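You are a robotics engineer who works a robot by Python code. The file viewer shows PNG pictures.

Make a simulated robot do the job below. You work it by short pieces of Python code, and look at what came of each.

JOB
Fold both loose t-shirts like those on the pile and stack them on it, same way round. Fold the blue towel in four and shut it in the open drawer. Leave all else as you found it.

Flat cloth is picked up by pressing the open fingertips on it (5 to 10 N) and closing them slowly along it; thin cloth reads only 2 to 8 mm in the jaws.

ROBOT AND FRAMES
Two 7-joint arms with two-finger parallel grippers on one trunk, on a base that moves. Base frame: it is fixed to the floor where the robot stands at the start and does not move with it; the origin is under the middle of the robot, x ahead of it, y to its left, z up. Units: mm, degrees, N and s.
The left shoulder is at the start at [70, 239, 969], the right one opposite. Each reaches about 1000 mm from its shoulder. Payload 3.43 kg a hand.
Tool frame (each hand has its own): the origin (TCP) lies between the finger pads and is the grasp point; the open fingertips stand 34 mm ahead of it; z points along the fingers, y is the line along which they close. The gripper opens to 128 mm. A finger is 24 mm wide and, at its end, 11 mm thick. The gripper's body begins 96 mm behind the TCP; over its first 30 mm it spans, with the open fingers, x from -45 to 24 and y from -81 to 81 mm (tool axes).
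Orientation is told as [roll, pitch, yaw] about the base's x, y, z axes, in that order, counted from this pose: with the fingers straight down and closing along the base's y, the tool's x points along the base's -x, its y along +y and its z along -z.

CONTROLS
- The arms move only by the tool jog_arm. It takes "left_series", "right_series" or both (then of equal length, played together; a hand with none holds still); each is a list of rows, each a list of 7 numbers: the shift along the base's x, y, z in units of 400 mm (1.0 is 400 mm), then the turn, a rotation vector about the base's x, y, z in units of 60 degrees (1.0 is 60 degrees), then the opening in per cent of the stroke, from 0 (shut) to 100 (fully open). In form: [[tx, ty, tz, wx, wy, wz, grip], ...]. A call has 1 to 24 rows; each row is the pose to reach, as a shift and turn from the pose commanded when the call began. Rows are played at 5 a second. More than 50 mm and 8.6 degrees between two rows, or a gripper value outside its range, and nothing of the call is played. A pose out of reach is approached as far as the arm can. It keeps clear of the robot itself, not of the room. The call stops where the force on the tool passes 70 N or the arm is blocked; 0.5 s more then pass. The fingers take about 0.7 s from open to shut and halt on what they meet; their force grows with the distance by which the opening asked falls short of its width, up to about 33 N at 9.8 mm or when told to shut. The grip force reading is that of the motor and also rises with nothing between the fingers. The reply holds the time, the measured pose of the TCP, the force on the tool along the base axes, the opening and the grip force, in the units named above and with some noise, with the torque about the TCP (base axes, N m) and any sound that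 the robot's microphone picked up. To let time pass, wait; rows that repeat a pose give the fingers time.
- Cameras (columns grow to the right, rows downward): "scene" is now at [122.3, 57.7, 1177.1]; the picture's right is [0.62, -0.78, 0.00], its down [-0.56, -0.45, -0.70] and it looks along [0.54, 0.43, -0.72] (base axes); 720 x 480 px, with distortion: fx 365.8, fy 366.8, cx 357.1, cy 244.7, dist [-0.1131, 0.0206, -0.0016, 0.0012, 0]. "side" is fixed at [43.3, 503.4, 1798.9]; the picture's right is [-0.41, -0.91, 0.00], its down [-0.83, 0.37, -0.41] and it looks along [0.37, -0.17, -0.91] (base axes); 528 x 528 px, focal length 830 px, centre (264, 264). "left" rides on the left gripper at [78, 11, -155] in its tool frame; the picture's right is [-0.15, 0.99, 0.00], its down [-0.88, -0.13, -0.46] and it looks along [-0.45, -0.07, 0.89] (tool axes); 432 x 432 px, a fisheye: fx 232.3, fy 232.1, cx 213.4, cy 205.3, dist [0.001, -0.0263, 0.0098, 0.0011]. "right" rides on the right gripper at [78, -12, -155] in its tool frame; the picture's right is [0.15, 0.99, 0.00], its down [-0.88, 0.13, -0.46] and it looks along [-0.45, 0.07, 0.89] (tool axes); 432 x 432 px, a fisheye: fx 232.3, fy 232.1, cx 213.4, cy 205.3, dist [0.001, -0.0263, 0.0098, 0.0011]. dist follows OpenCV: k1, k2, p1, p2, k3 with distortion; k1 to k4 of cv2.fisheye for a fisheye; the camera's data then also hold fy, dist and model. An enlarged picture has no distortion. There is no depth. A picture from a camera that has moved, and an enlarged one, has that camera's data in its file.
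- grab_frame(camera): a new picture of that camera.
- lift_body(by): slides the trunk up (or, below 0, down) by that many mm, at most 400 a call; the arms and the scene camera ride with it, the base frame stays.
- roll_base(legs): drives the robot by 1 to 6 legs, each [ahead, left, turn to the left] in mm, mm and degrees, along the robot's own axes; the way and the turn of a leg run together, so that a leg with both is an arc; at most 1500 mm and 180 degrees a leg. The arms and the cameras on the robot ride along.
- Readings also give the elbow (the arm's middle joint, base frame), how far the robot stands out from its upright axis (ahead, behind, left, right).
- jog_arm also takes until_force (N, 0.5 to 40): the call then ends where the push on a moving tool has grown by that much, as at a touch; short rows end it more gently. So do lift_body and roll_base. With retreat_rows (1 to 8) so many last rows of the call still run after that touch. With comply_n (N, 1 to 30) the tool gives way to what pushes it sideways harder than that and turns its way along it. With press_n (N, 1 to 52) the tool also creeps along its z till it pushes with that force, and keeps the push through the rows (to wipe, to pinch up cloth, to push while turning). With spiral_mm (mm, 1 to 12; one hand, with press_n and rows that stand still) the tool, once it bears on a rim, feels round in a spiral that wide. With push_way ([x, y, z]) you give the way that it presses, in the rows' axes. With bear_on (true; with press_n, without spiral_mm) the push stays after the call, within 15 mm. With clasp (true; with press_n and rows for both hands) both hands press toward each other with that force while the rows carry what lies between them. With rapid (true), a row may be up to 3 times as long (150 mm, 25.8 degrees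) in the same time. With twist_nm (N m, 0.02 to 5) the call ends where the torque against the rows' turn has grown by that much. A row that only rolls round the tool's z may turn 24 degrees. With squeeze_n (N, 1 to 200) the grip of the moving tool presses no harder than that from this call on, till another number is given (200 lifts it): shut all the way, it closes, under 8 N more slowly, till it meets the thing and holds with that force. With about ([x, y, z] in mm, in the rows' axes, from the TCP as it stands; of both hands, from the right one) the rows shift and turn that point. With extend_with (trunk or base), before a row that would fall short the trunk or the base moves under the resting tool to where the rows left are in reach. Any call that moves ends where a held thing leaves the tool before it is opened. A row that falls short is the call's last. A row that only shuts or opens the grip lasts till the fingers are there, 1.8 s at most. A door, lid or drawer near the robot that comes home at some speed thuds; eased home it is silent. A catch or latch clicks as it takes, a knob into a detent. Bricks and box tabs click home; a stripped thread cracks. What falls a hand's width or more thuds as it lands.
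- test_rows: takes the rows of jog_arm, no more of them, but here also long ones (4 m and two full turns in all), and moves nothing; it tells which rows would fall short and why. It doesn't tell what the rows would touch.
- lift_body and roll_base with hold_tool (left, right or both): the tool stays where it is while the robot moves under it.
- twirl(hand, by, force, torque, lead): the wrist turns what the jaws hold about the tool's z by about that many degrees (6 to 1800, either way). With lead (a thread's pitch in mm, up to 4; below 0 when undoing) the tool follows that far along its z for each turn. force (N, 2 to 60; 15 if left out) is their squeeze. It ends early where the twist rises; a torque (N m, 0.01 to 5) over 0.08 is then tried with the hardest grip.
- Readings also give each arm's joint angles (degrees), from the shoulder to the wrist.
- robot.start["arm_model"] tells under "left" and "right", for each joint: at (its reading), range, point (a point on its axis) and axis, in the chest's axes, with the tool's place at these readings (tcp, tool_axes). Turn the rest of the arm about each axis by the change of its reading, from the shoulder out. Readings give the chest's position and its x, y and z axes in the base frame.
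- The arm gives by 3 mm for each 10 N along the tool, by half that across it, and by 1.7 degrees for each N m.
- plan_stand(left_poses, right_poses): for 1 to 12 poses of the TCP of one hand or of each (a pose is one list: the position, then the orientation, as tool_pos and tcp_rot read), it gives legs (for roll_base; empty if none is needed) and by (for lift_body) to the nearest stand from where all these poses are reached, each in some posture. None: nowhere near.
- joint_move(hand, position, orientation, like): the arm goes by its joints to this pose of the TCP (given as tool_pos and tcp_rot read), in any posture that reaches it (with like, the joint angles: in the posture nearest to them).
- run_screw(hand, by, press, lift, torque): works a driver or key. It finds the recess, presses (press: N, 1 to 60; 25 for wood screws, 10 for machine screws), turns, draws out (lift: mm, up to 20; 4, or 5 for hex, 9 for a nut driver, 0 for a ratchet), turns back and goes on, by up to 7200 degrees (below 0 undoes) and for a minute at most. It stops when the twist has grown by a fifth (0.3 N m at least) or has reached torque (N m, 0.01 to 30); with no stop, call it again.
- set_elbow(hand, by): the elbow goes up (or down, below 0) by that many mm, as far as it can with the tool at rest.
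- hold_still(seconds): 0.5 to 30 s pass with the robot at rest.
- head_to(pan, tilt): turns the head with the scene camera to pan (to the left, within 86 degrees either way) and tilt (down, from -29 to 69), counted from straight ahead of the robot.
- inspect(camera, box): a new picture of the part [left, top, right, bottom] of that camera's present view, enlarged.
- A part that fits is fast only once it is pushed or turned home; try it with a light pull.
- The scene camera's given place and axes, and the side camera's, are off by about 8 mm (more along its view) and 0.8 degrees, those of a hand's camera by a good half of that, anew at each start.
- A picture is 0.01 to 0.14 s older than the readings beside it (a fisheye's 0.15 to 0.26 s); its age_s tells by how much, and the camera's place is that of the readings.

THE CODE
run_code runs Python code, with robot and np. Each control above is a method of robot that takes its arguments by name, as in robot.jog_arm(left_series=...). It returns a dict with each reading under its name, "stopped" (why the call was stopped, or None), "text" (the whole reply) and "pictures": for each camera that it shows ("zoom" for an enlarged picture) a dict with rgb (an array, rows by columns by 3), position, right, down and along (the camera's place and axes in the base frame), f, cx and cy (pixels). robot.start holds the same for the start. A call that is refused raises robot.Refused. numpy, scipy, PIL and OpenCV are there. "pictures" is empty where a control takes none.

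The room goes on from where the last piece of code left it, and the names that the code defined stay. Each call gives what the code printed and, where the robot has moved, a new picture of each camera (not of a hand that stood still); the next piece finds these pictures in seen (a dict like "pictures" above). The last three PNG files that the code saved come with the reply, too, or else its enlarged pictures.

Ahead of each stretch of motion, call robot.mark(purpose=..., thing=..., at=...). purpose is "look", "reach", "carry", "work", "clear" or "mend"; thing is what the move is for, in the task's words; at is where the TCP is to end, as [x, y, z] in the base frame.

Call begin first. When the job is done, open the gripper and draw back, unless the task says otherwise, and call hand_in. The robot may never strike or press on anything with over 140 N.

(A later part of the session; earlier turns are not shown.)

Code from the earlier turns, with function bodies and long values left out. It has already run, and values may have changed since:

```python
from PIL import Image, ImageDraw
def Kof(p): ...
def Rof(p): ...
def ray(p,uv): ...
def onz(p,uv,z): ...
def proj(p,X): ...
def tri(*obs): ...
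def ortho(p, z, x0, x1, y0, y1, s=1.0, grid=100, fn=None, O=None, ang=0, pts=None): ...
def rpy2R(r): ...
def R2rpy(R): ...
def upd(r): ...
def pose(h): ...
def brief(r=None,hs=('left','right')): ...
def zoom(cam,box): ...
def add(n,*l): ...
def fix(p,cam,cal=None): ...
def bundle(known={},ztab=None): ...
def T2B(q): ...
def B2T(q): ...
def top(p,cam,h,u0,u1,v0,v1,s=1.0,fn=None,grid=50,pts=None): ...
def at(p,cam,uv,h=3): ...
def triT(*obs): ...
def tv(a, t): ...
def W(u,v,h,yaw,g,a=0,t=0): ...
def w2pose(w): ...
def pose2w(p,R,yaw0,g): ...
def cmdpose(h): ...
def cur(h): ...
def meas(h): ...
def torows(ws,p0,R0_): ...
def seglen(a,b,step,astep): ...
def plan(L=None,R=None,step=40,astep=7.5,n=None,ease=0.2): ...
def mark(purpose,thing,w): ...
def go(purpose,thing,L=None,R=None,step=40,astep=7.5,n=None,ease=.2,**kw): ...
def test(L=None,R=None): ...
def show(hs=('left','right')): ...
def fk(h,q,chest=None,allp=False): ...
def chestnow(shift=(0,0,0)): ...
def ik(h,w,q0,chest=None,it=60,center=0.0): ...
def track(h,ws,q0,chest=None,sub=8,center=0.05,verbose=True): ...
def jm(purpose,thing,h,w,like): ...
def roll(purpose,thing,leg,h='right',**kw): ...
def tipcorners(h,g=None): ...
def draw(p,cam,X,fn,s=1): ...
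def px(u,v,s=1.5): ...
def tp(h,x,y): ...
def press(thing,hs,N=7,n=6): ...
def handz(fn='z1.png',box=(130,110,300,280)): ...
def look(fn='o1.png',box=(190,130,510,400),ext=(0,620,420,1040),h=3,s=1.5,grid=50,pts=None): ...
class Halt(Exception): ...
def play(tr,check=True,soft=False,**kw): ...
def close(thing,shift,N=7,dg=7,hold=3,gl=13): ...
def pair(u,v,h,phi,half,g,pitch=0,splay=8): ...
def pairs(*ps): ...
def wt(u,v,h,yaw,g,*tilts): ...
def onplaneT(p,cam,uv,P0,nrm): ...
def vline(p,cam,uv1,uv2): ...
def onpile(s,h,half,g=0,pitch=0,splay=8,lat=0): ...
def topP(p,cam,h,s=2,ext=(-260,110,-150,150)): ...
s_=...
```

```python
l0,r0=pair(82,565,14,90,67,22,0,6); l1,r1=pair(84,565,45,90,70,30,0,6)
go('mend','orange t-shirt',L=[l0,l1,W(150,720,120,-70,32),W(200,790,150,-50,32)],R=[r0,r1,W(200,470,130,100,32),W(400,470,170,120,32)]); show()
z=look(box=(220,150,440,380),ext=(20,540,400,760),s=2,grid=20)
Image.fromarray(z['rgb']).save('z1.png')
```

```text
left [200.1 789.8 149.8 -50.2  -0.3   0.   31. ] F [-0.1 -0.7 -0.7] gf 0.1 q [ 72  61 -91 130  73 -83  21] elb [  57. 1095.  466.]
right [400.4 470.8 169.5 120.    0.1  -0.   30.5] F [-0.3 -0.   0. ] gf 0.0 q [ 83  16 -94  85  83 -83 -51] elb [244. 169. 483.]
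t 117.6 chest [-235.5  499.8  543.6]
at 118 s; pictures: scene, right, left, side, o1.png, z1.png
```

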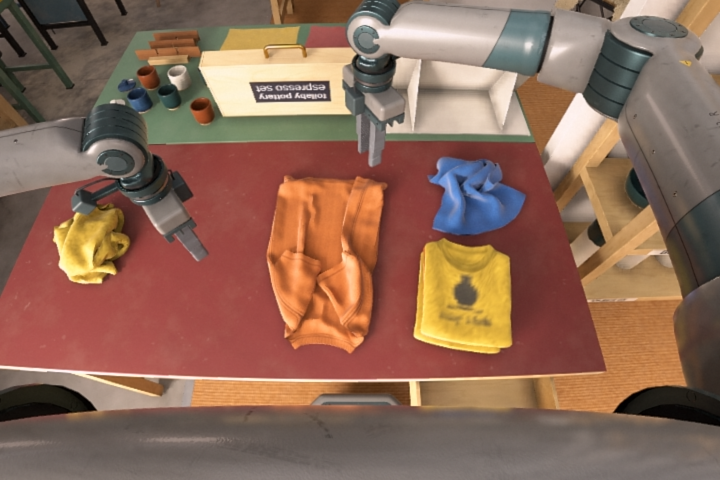

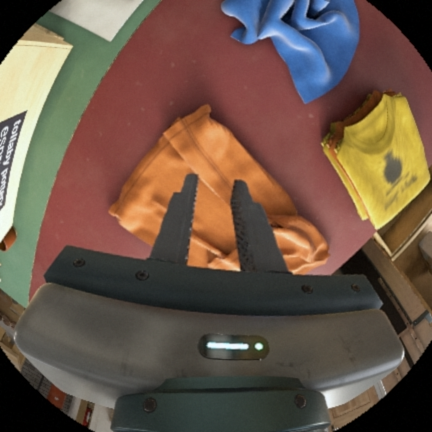

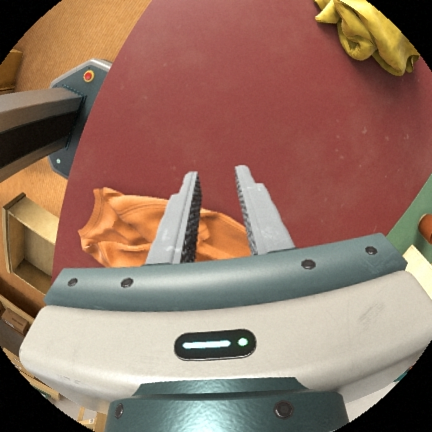

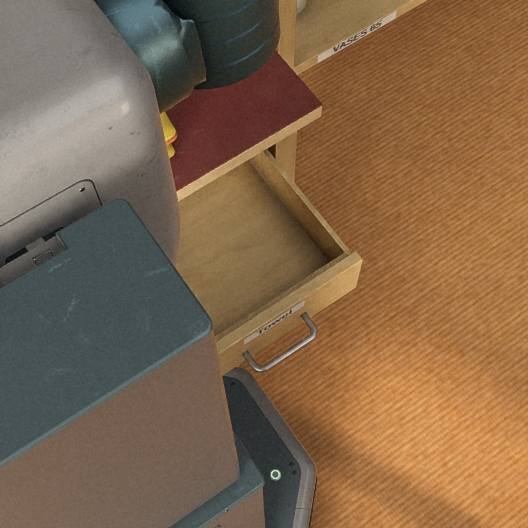

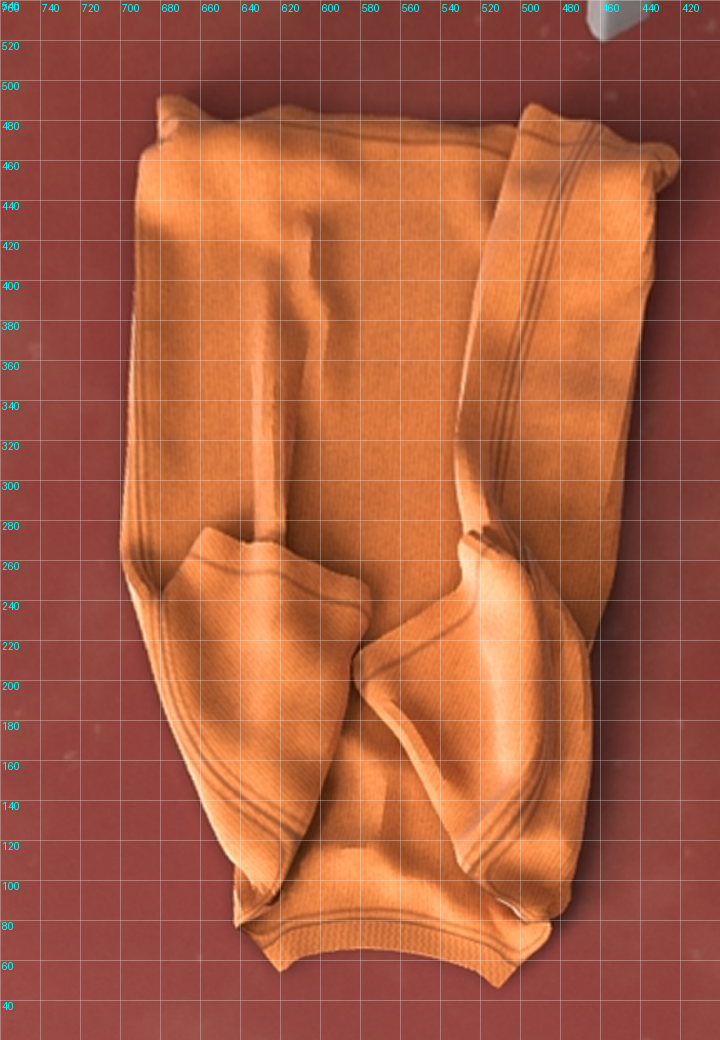

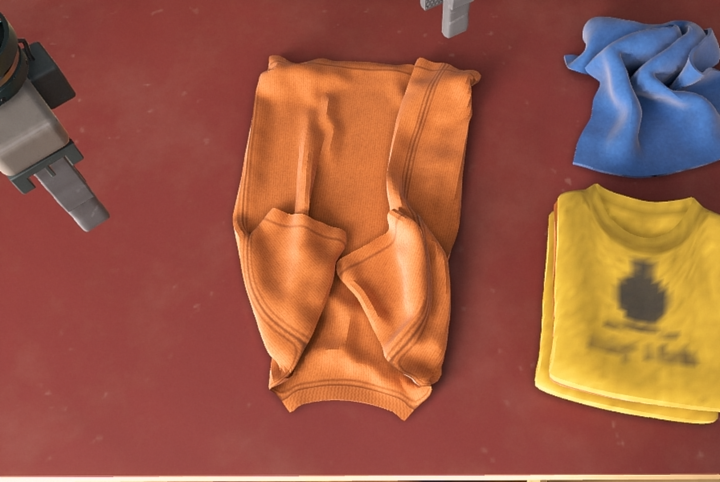

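```python
Lw=[W(340,730,130,-130,28),W(440,682,45,-178,28,-90,1),W(443,679,12,-180,28,-90,1.5)]
Rw=[W(290,530,150,40,28),W(250,610,60,-15,28),W(246,618,22,-20,28)]
go('mend','orange t-shirt',L=Lw,R=Rw); show()
handz('z1.png',(130,90,310,270))
```

```text
left [ 443.2  679.    11.5 -179.8   -1.5    0.1   28. ] F [ 0.1  0.6 -0.3] gf 0.1 q [  71   26  -98   71   79  -68 -132] elb [205. 896. 404.]
right [246.7 618.2  22.  -19.9  -0.4  -0.1  27.5] F [-0.1  0.2  0.4] gf 0.1 q [ 63   1 -95  87  62 -84 109] elb [208. 286. 340.]
t 123.7 chest [-235.1  499.7  543.5]
at 124 s; pictures: scene, right, left, side, z1.png
```

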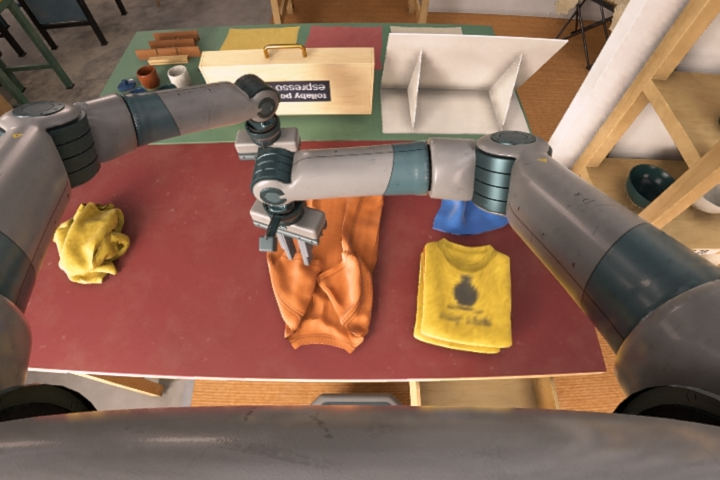

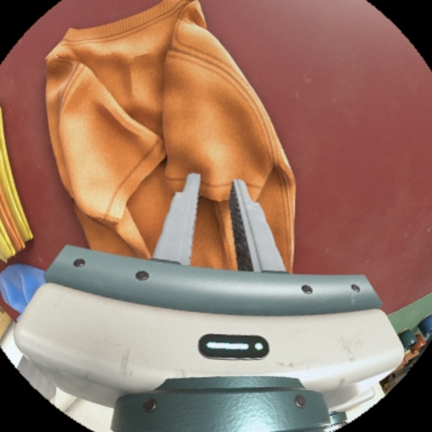

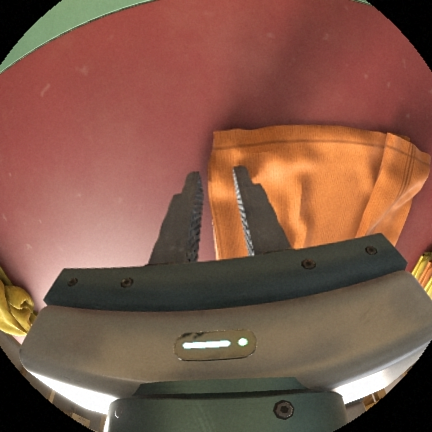

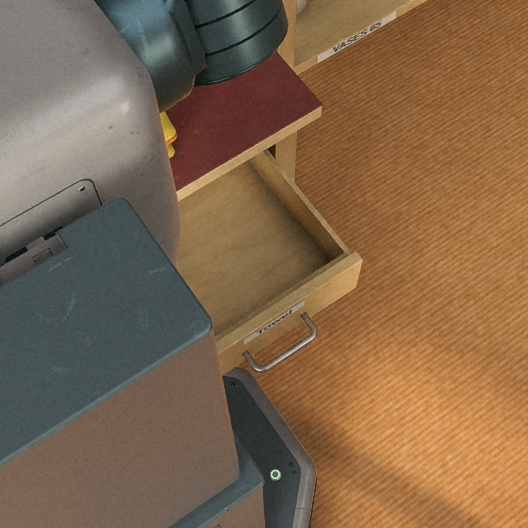

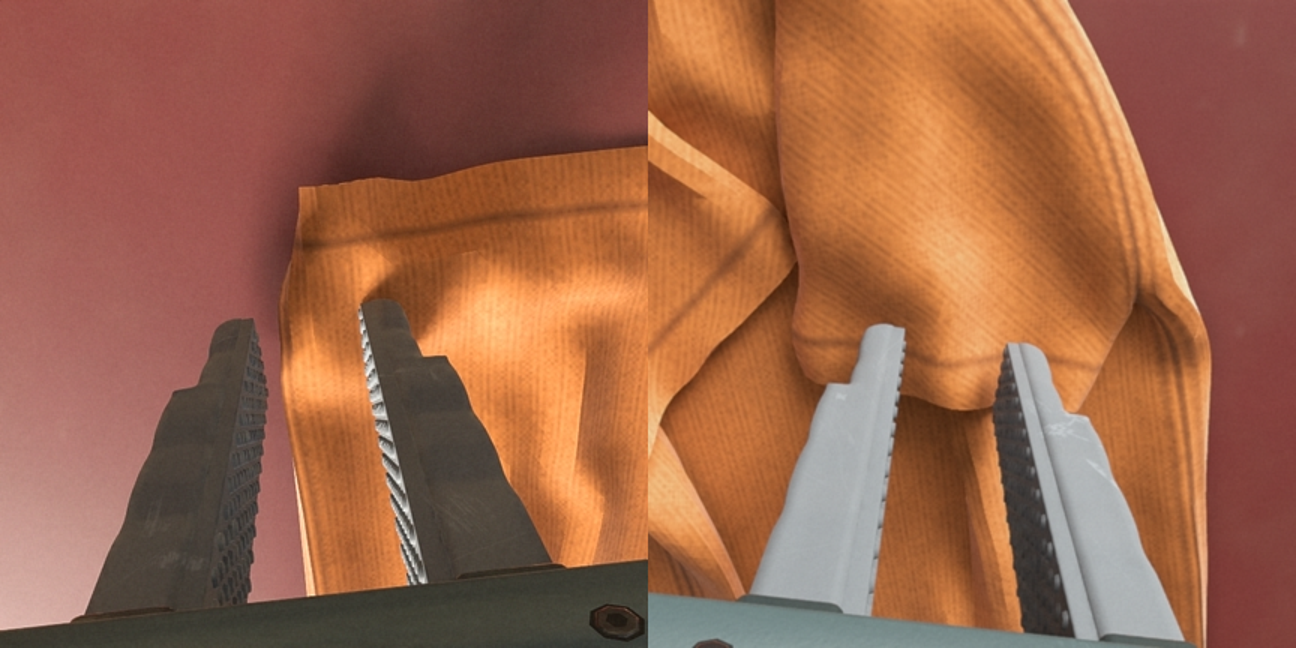

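```python
go('mend','orange t-shirt',L=[W(450,674,8,-180,28,-90,1)],R=[W(236,604,13,-20,28)],n=2)
press('orange t-shirt',('left','right'),N=5,n=5); show()
close('orange t-shirt',{'left':(0,-10),'right':(0,0)},N=5); show()
Lw=[W(451,658,25,-180,0),W(452,645,40,-180,0)]; Rw=[W(236,602,28,-21,0),W(235,592,45,-24,0)]
go('mend','orange t-shirt',L=Lw,R=Rw,n=4); show()
handz('z1.png',(110,70,330,290))
```

```text
left [ 450.1  673.9    2.4 -179.8   -1.2    0.1   27.8] F [-1.2  1.   6.8] gf 0.0 q [  70   24  -97   67   79  -68 -134] elb [208. 882. 398.]
right [236.2 603.8   6.3 -19.9  -0.4  -0.1  27.5] F [0.5 0.  3.6] gf 0.0 q [ 61   2 -96  89  61 -84 110] elb [203. 272. 329.]
t 126.1 chest [-236.3  499.5  543.6]
left [ 450.4  664.5    2.8 -179.8   -0.9    0.2    2.5] F [-0.5  1.6  4.9] gf 33.5 q [  70   23  -97   67   79  -69 -133] elb [211. 874. 397.]
right [236.4 604.8   6.  -19.8  -0.   -0.1   5.2] F [-0.2  0.2  5.4] gf 8.7 q [ 61   2 -96  89  61 -83 110] elb [203. 272. 329.]
t 127.8 chest [-236.2  499.6  543.5]
left [ 451.2  644.6   39.9 -180.2   -0.1   -0.1    2.5] F [-0.5  0.8 -0.5] gf 33.0 q [  73   23  -97   70   79  -72 -129] elb [219. 872. 416.]
right [235.1 590.8  44.9 -24.3  -0.    0.2   4.8] F [ 0.2  0.3 -0.1] gf 8.2 q [ 63   5 -93  95  62 -88 116] elb [210. 254. 342.]
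t 129.1 chest [-235.1  499.1  543.4]
at 129 s; pictures: scene, right, left, side, z1.png
```

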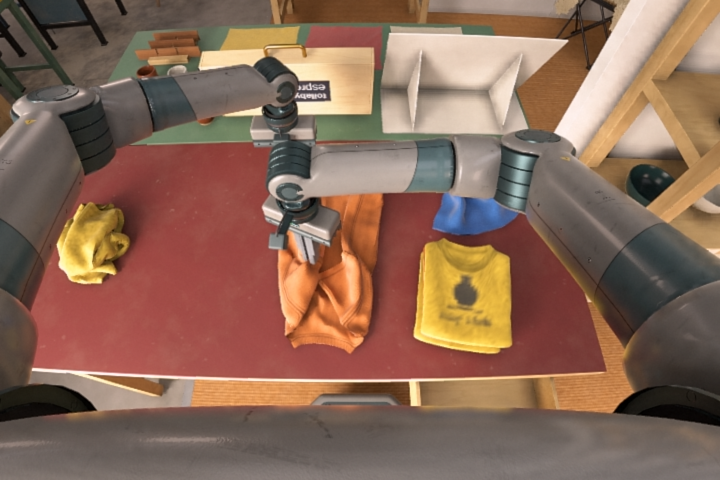

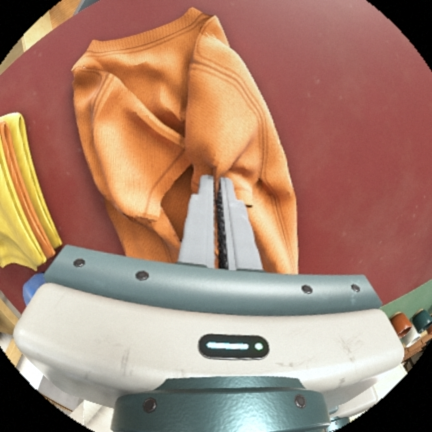

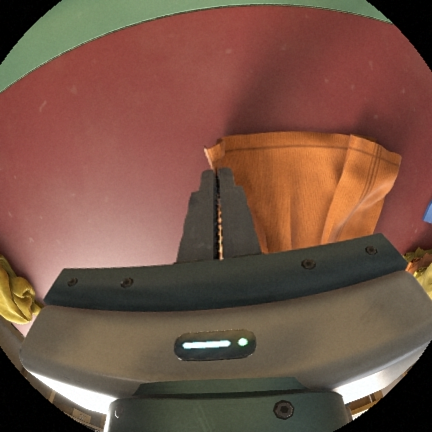

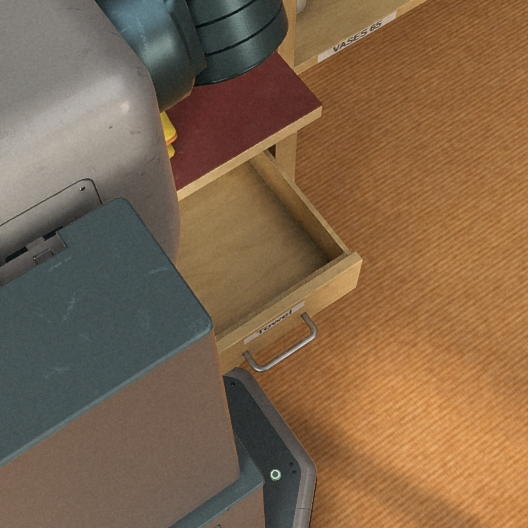

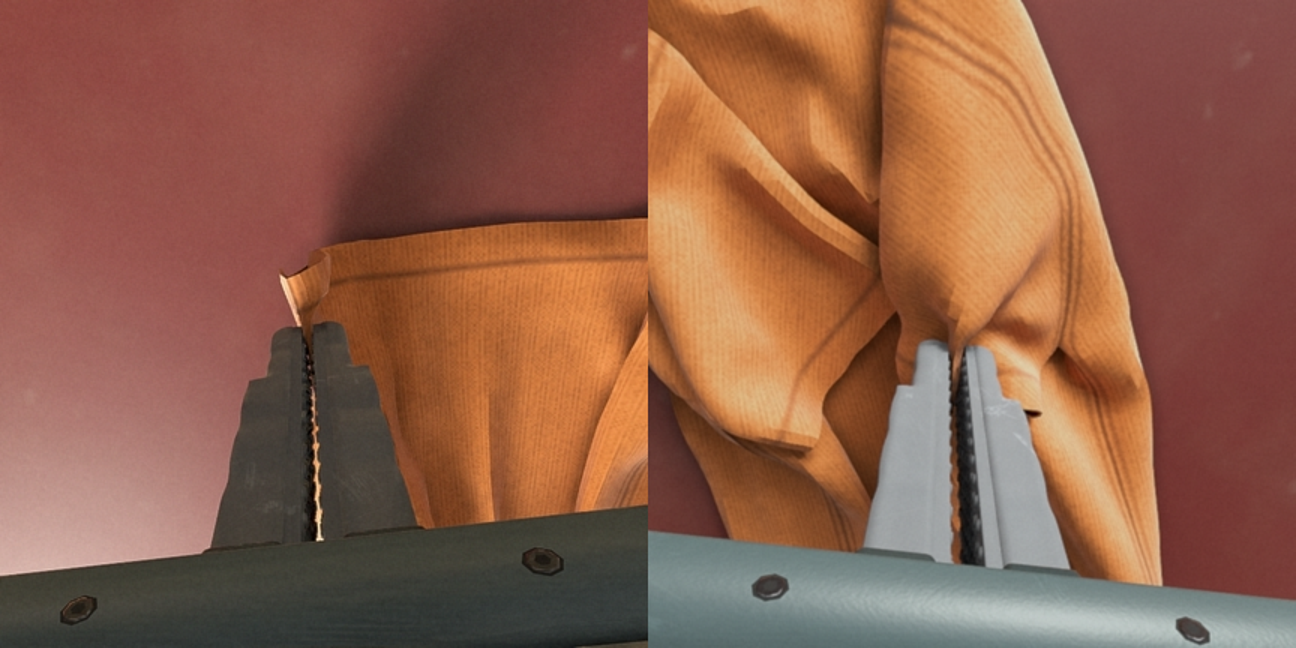

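```python
Lw=[W(450,615,62,-180,0),W(447,578,56,-180,0),W(445,553,16,-180,0)]; Rw=[W(222,560,65,-36,0),W(198,528,55,-50,0),W(184,512,26,-58,0)]
go('mend','orange t-shirt',L=Lw,R=Rw,step=25); show()
handz('z1.png',(90,50,340,300)); z=look(box=(220,150,440,380),ext=(20,540,400,760),s=2,grid=20)
```

```text
left [ 444.8  552.3   15.9 -180.2   -0.1   -0.1    2.5] F [-0.2  0.6  0.5] gf 33.1 q [  71   12  -98   64   78  -71 -125] elb [231. 794. 397.]
right [184.2 511.4  25.1 -58.2   0.1   0.3   4.5] F [0.2 0.1 0.7] gf 7.4 q [ 55  16 -91 110  55 -92 152] elb [175. 172. 301.]
t 132.0 chest [-235.3  498.5  544.2]
at 132 s; pictures: scene, right, left, side, z1.png, o1.png
```

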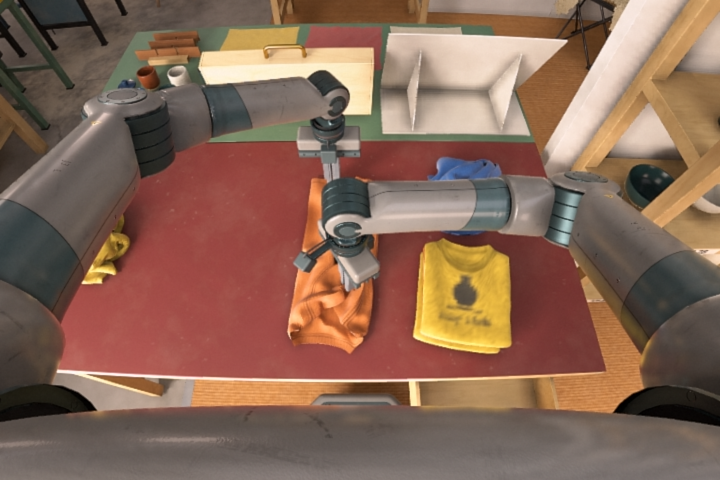

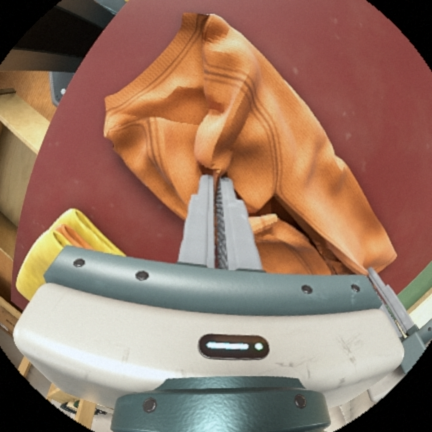

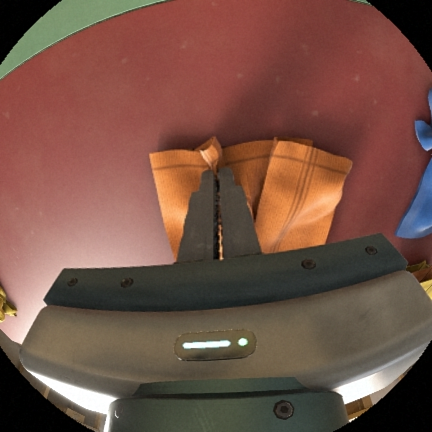

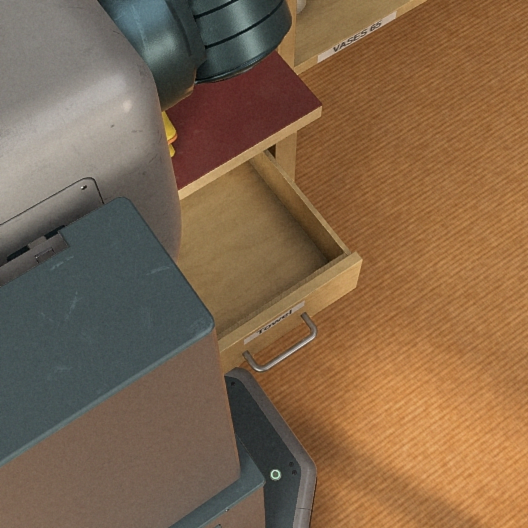

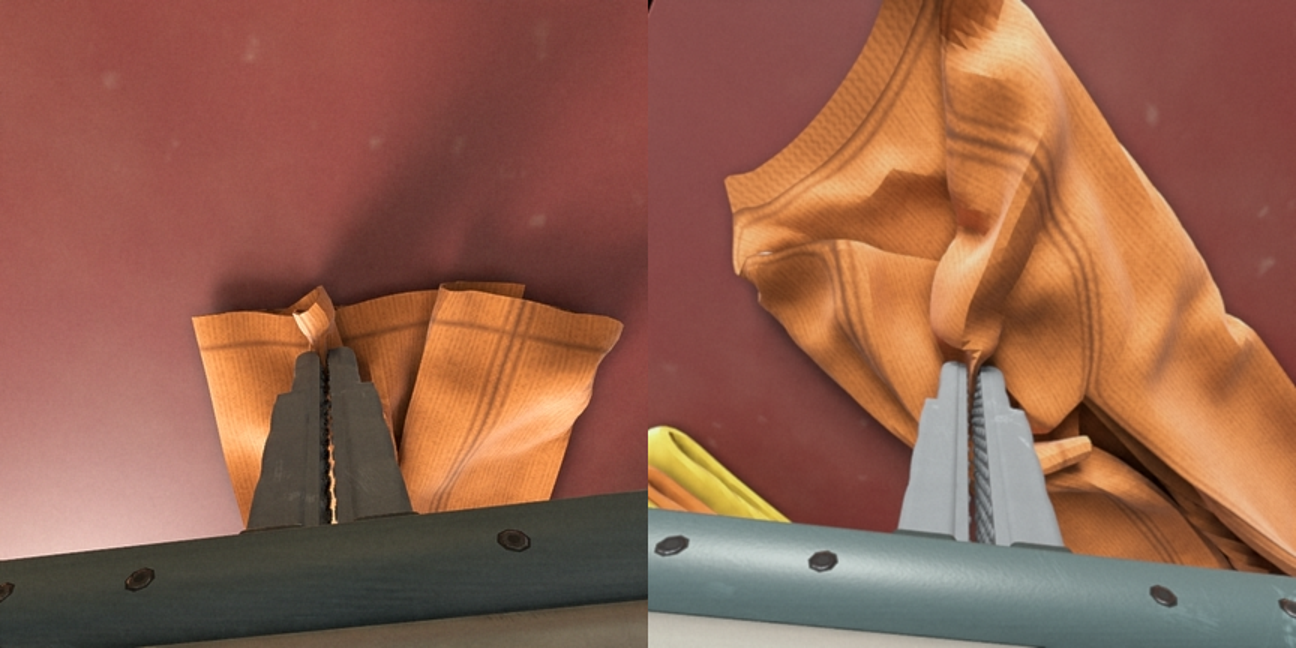

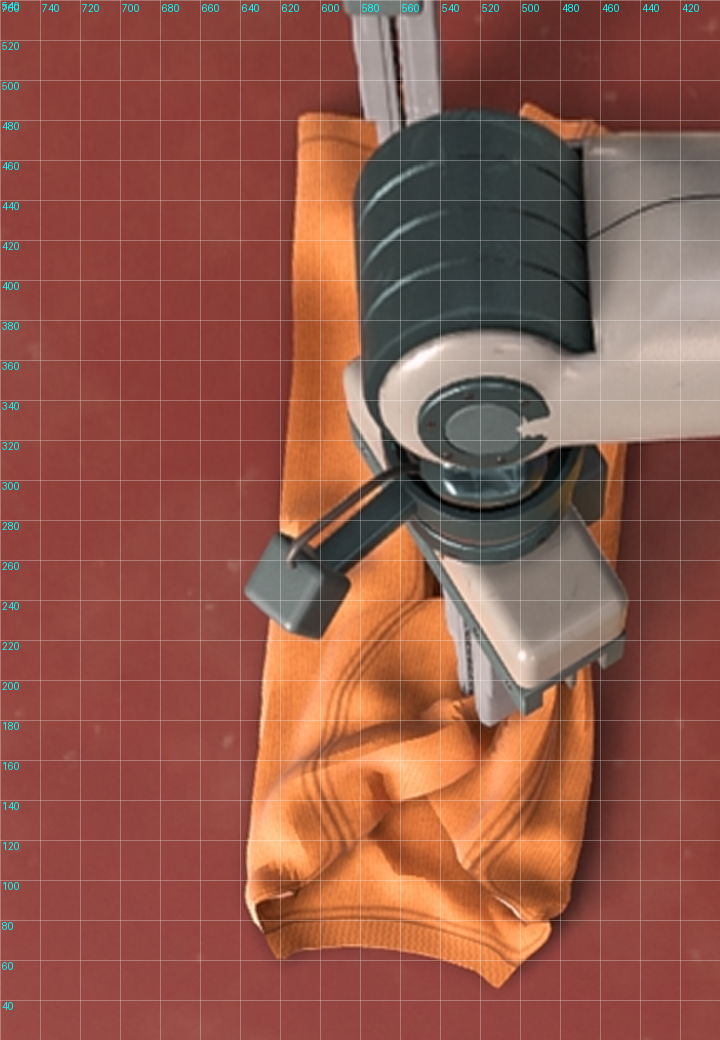

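```python
Lw=[W(445,551,16,-180,16),W(445,530,17,-180,16),W(447,540,60,-172,24),W(440,610,125,-130,34),W(435,625,130,-94,36)]
Rw=[W(183,510,24,-58,20),W(178,502,28,-58,22),W(190,490,70,-45,26),W(300,440,130,20,34),W(420,430,130,86,36)]
go('mend','orange t-shirt',L=Lw,R=Rw); show()
z=look(box=(220,150,440,380),ext=(20,540,400,760),s=2,grid=20); hl=zoom('left',[130,90,330,290]); hr=zoom('right',[110,90,310,290])
Image.fromarray(np.concatenate([np.array(top(hl,'left',6,380,520,400,640,3,None,10)),np.array(top(hr,'right',6,380,520,400,640,3,None,10))],0)).save('o2.png')
```

```text
left [434.6 624.3 129.4 -94.4   0.1  -0.   35.5] F [ 0.7  0.4 -0.4] gf 0.1 q [ 77  25 -90  81  78 -83 -37] elb [222. 886. 446.]
right [420.4 429.9 129.1  85.7  -0.1   0.2  34.5] F [-0.6  0.3  0.2] gf 0.1 q [ 80  19 -95  81  81 -80 -23] elb [237. 150. 461.]
t 138.5 chest [-234.6  498.6  543. ]
at 138 s; pictures: scene, right, left, side, o1.png, o2.png
```

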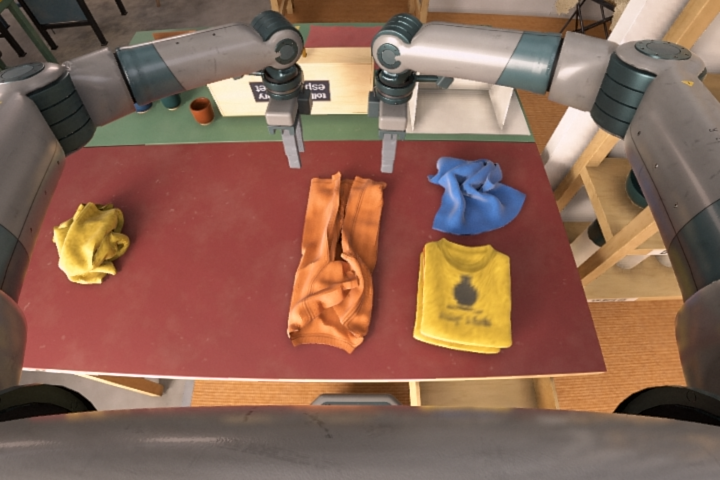

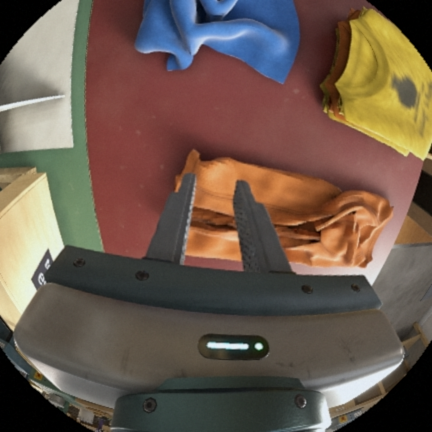

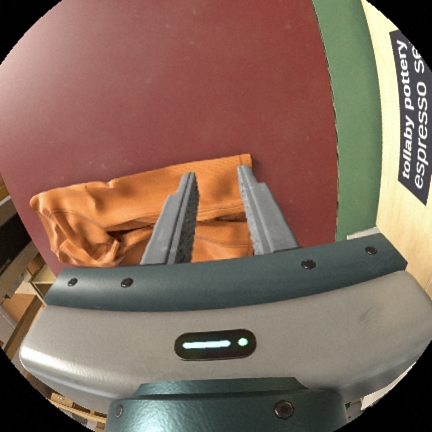

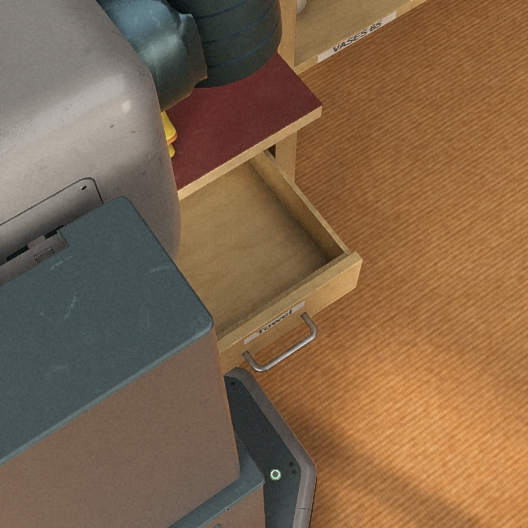

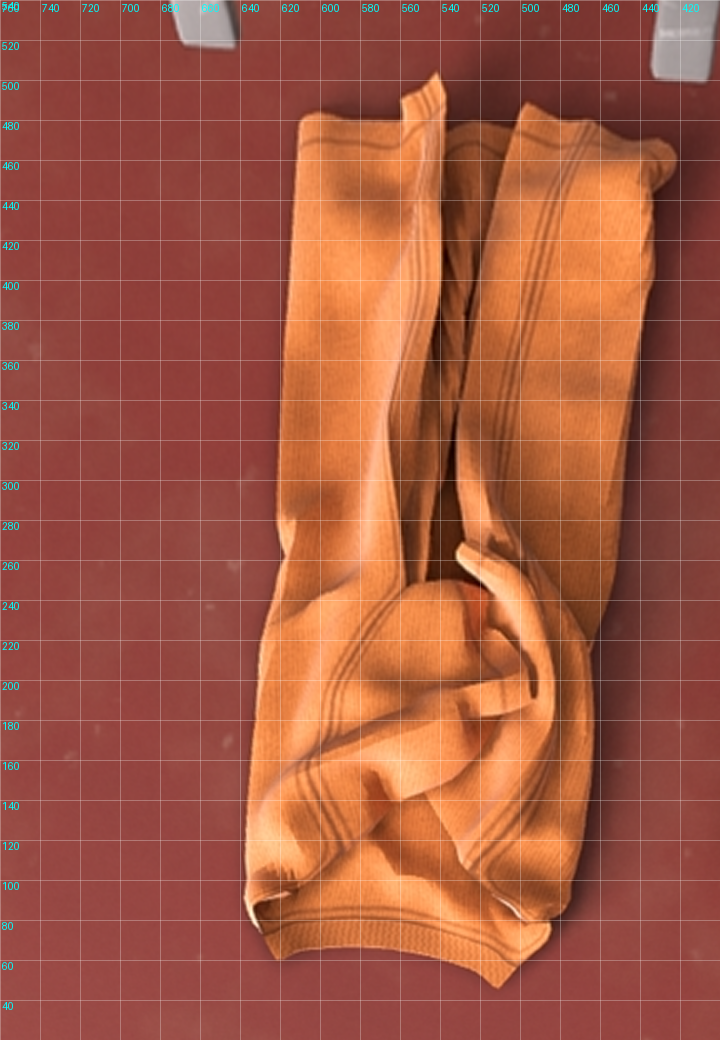

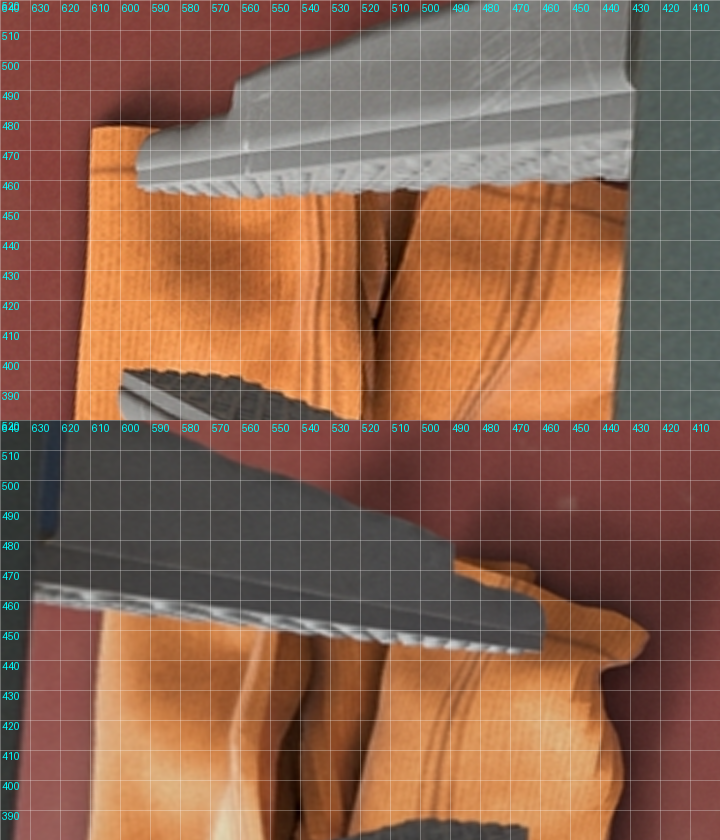

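```python
def close(thing,shift,N=7,dg=7,hold=3,gl=13,dtilt=None):
    tr={}; n=max(int(round((cur(h)[6]-gl)/dg)) for h in shift); n=max(n,1)
    for h,d in shift.items():
        w=cur(h); g0=w[6]; L=[]
        for g in list(np.linspace(g0,gl,n+1)[1:])+[0]*(1+hold):
            x=w.copy(); x[6]=g; ss=min(1,(g0-g)/max(g0-5,1)); x[0]+=d[0]*ss; x[1]+=d[1]*ss
            if dtilt is not None: x[4:6]+=dtilt[h]*ss
            L.append(x)
        tr[h]=np.array(L)
    mark('reach',thing,L[-1])
    return play(tr,check=False,press_n=N)
Lw=[wt(200,628,110,-95,36,(-95,4)),wt(100,624,50,-95,36,(-95,5),(-5,4)),wt(90,621,24,-95,36,(-95,5),(-5,6))]
Rw=[wt(200,480,110,85,36,(85,4)),wt(92,493,50,85,36,(85,5),(-5,4)),wt(82,495,22,85,36,(85,5),(-5,6))]
test(Lw+[wt(100,621,6,-95,36,(-95,5),(-5,11))],Rw+[wt(92,495,6,85,36,(85,5),(-5,11))])
go('reach','orange t-shirt',L=Lw,R=Rw); show()
handz('z1.png',(130,90,310,270))
```

```text
TEST: every row is in reach
left [ 88.8 620.7  23.4 -95.1  -5.3  -5.5  35.5] F [0.7 0.1 0. ] gf 0.0 q [  54   38 -103  137   38  -84    8] elb [112. 978. 322.]
right [ 82.4 495.1  21.5  84.7   4.2  -6.3  34.5] F [-0.5 -0.1  0.5] gf 0.1 q [  60   16 -111  128   42  -87   34] elb [188. 168. 323.]
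t 141.5 chest [-236.8  499.2  543.9]
at 142 s; pictures: scene, right, left, side, z1.png
```

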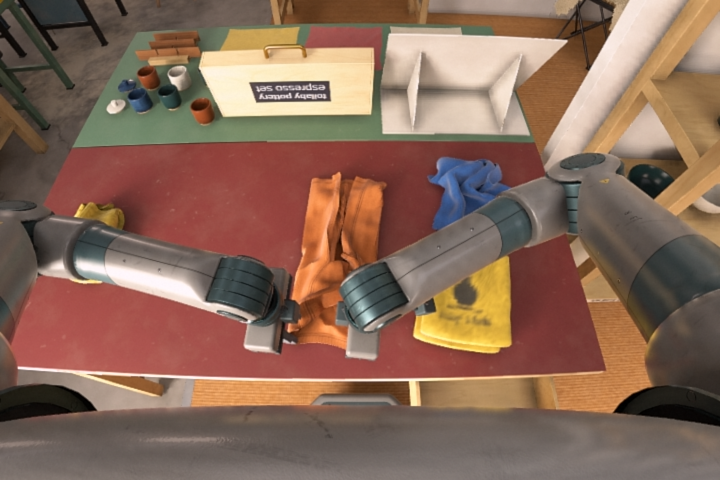

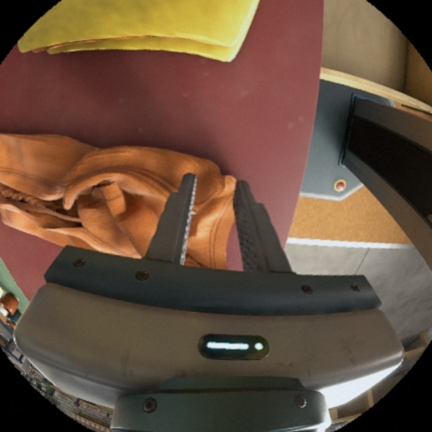

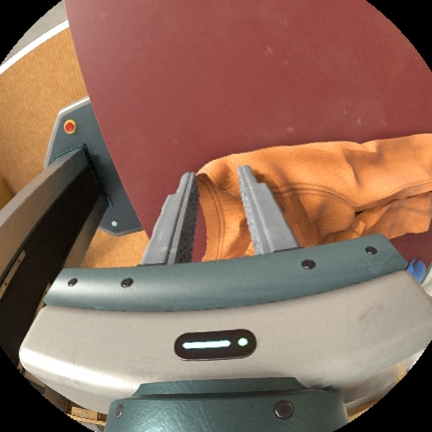

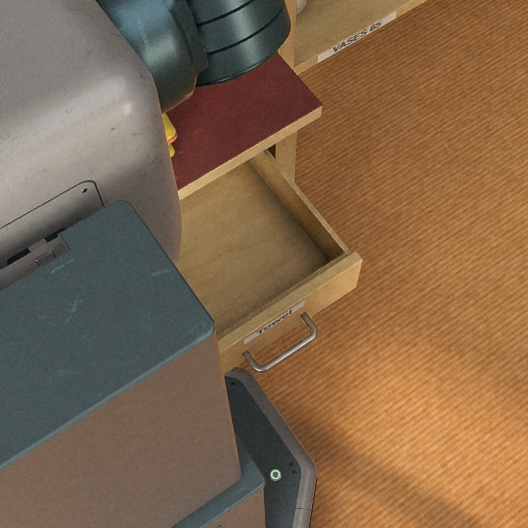

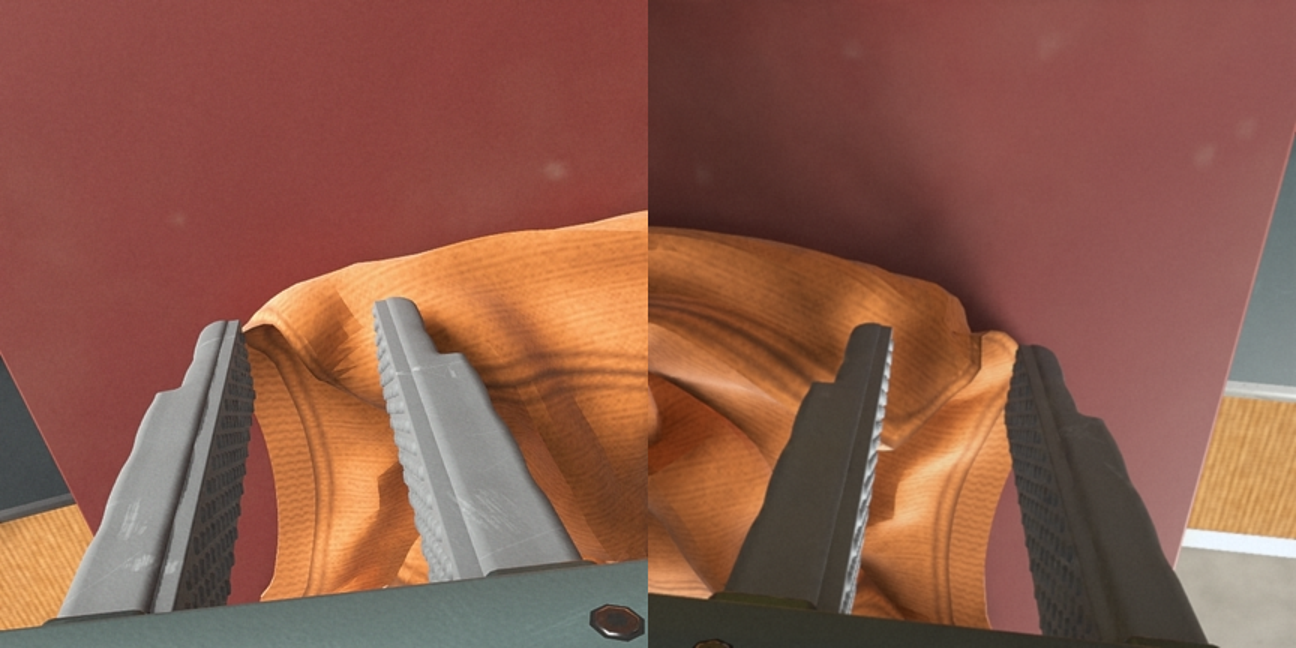

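```python
l=cur('left');r_=cur('right'); l[2]=11; r_[2]=11; l[0]+=1.5; r_[0]+=1.5
go('reach','orange t-shirt',L=[l],R=[r_],n=2)
press('orange t-shirt',('left','right'),N=8,n=5); show()
close('orange t-shirt',{'left':(11,-1),'right':(11,-1)},N=8,dtilt={'left':tv(-5,4),'right':tv(-5,4)}); show()
handz('z1.png',(150,110,290,250))
```

```text
left [ 91.4 620.2   4.7 -95.2  -5.4  -5.4  35.2] F [0.9 1.3 8.3] gf 0.1 q [  52   38 -104  134   36  -82    7] elb [107. 978. 316.]
right [ 84.1 495.7   4.6  84.7   4.2  -6.3  34.5] F [-0.5 -1.2  5.2] gf 0.1 q [  59   16 -112  126   41  -85   33] elb [183. 167. 315.]
t 143.8 chest [-237.5  499.   544.2]
left [101.7 619.    4.5 -95.   -6.   -9.5   7.5] F [-1.9  0.8  6.2] gf 3.3 q [  51   38 -104  134   31  -83    8] elb [102. 979. 311.]
right [ 94.2 495.3   4.6  84.9   4.1 -10.3   4.5] F [-2.2  0.2  7.6] gf 33.1 q [  59   16 -113  127   36  -87   34] elb [182. 170. 313.]
t 145.4 chest [-238.2  499.1  544. ]
at 145 s; pictures: scene, right, left, side, z1.png
```

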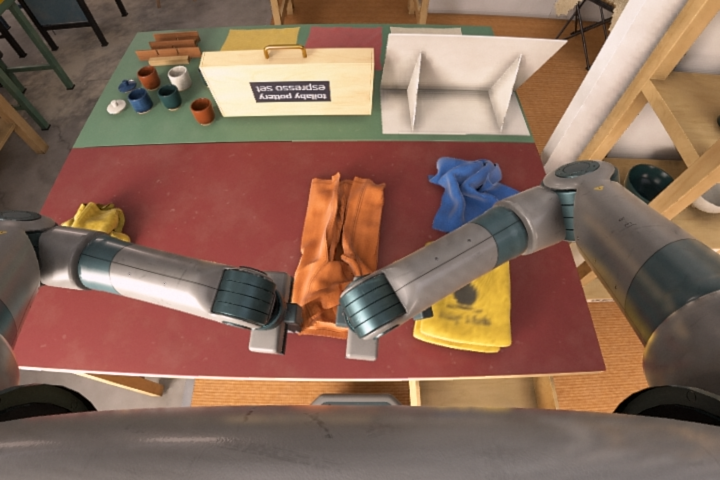

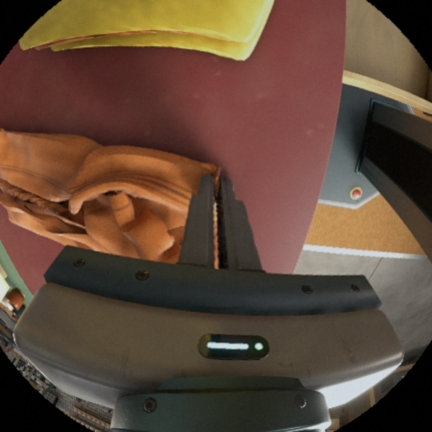

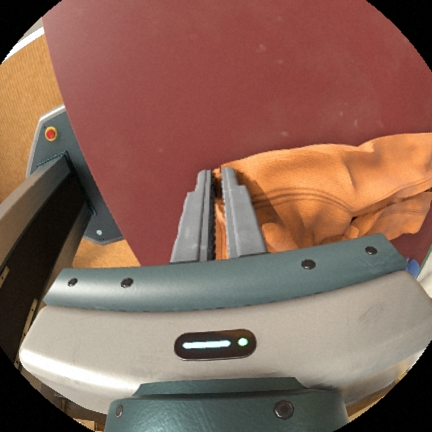

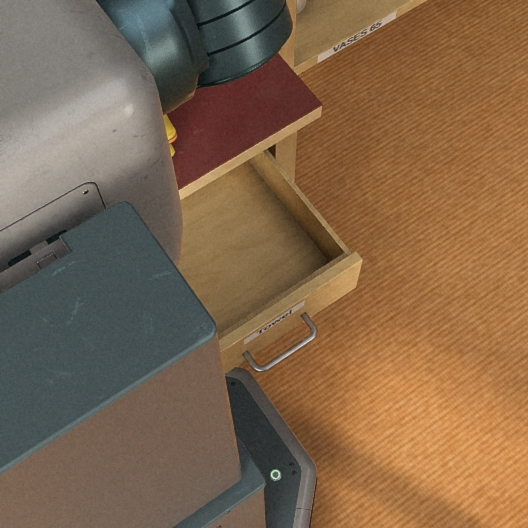

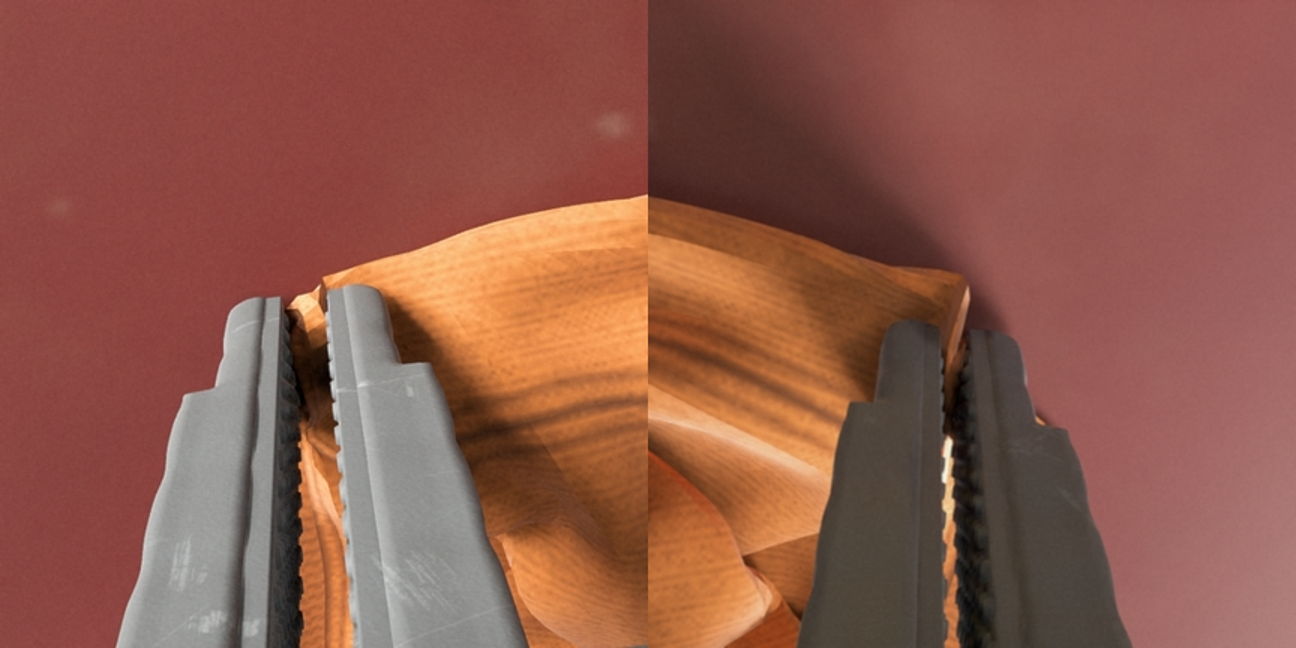

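```python
Lw=[wt(103,619,12,-95,0,(-95,5),(-5,9)),wt(118,618,45,-95,0,(-95,6),(-5,5))]
Rw=[wt(96,495,12,85,0,(85,5),(-5,9)),wt(110,491,45,85,0,(85,6),(-5,5))]
go('work','orange t-shirt',L=Lw,R=Rw,n=6); show()
handz('z1.png',(130,90,310,270))
```

```text
left [118.9 618.   44.1 -95.1  -6.2  -4.5   2.5] F [-0.1 -0.1 -0.6] gf 26.2 q [  57   39 -100  135   44  -82    5] elb [123. 982. 343.]
right [110.8 489.2  45.3  84.7   5.1  -5.9   4.2] F [-0.5  0.7  0.5] gf 33.4 q [  64   19 -107  129   47  -85   31] elb [196. 149. 346.]
t 147.9 chest [-236.7  499.   543.9]
at 148 s; pictures: scene, right, left, side, z1.png
```

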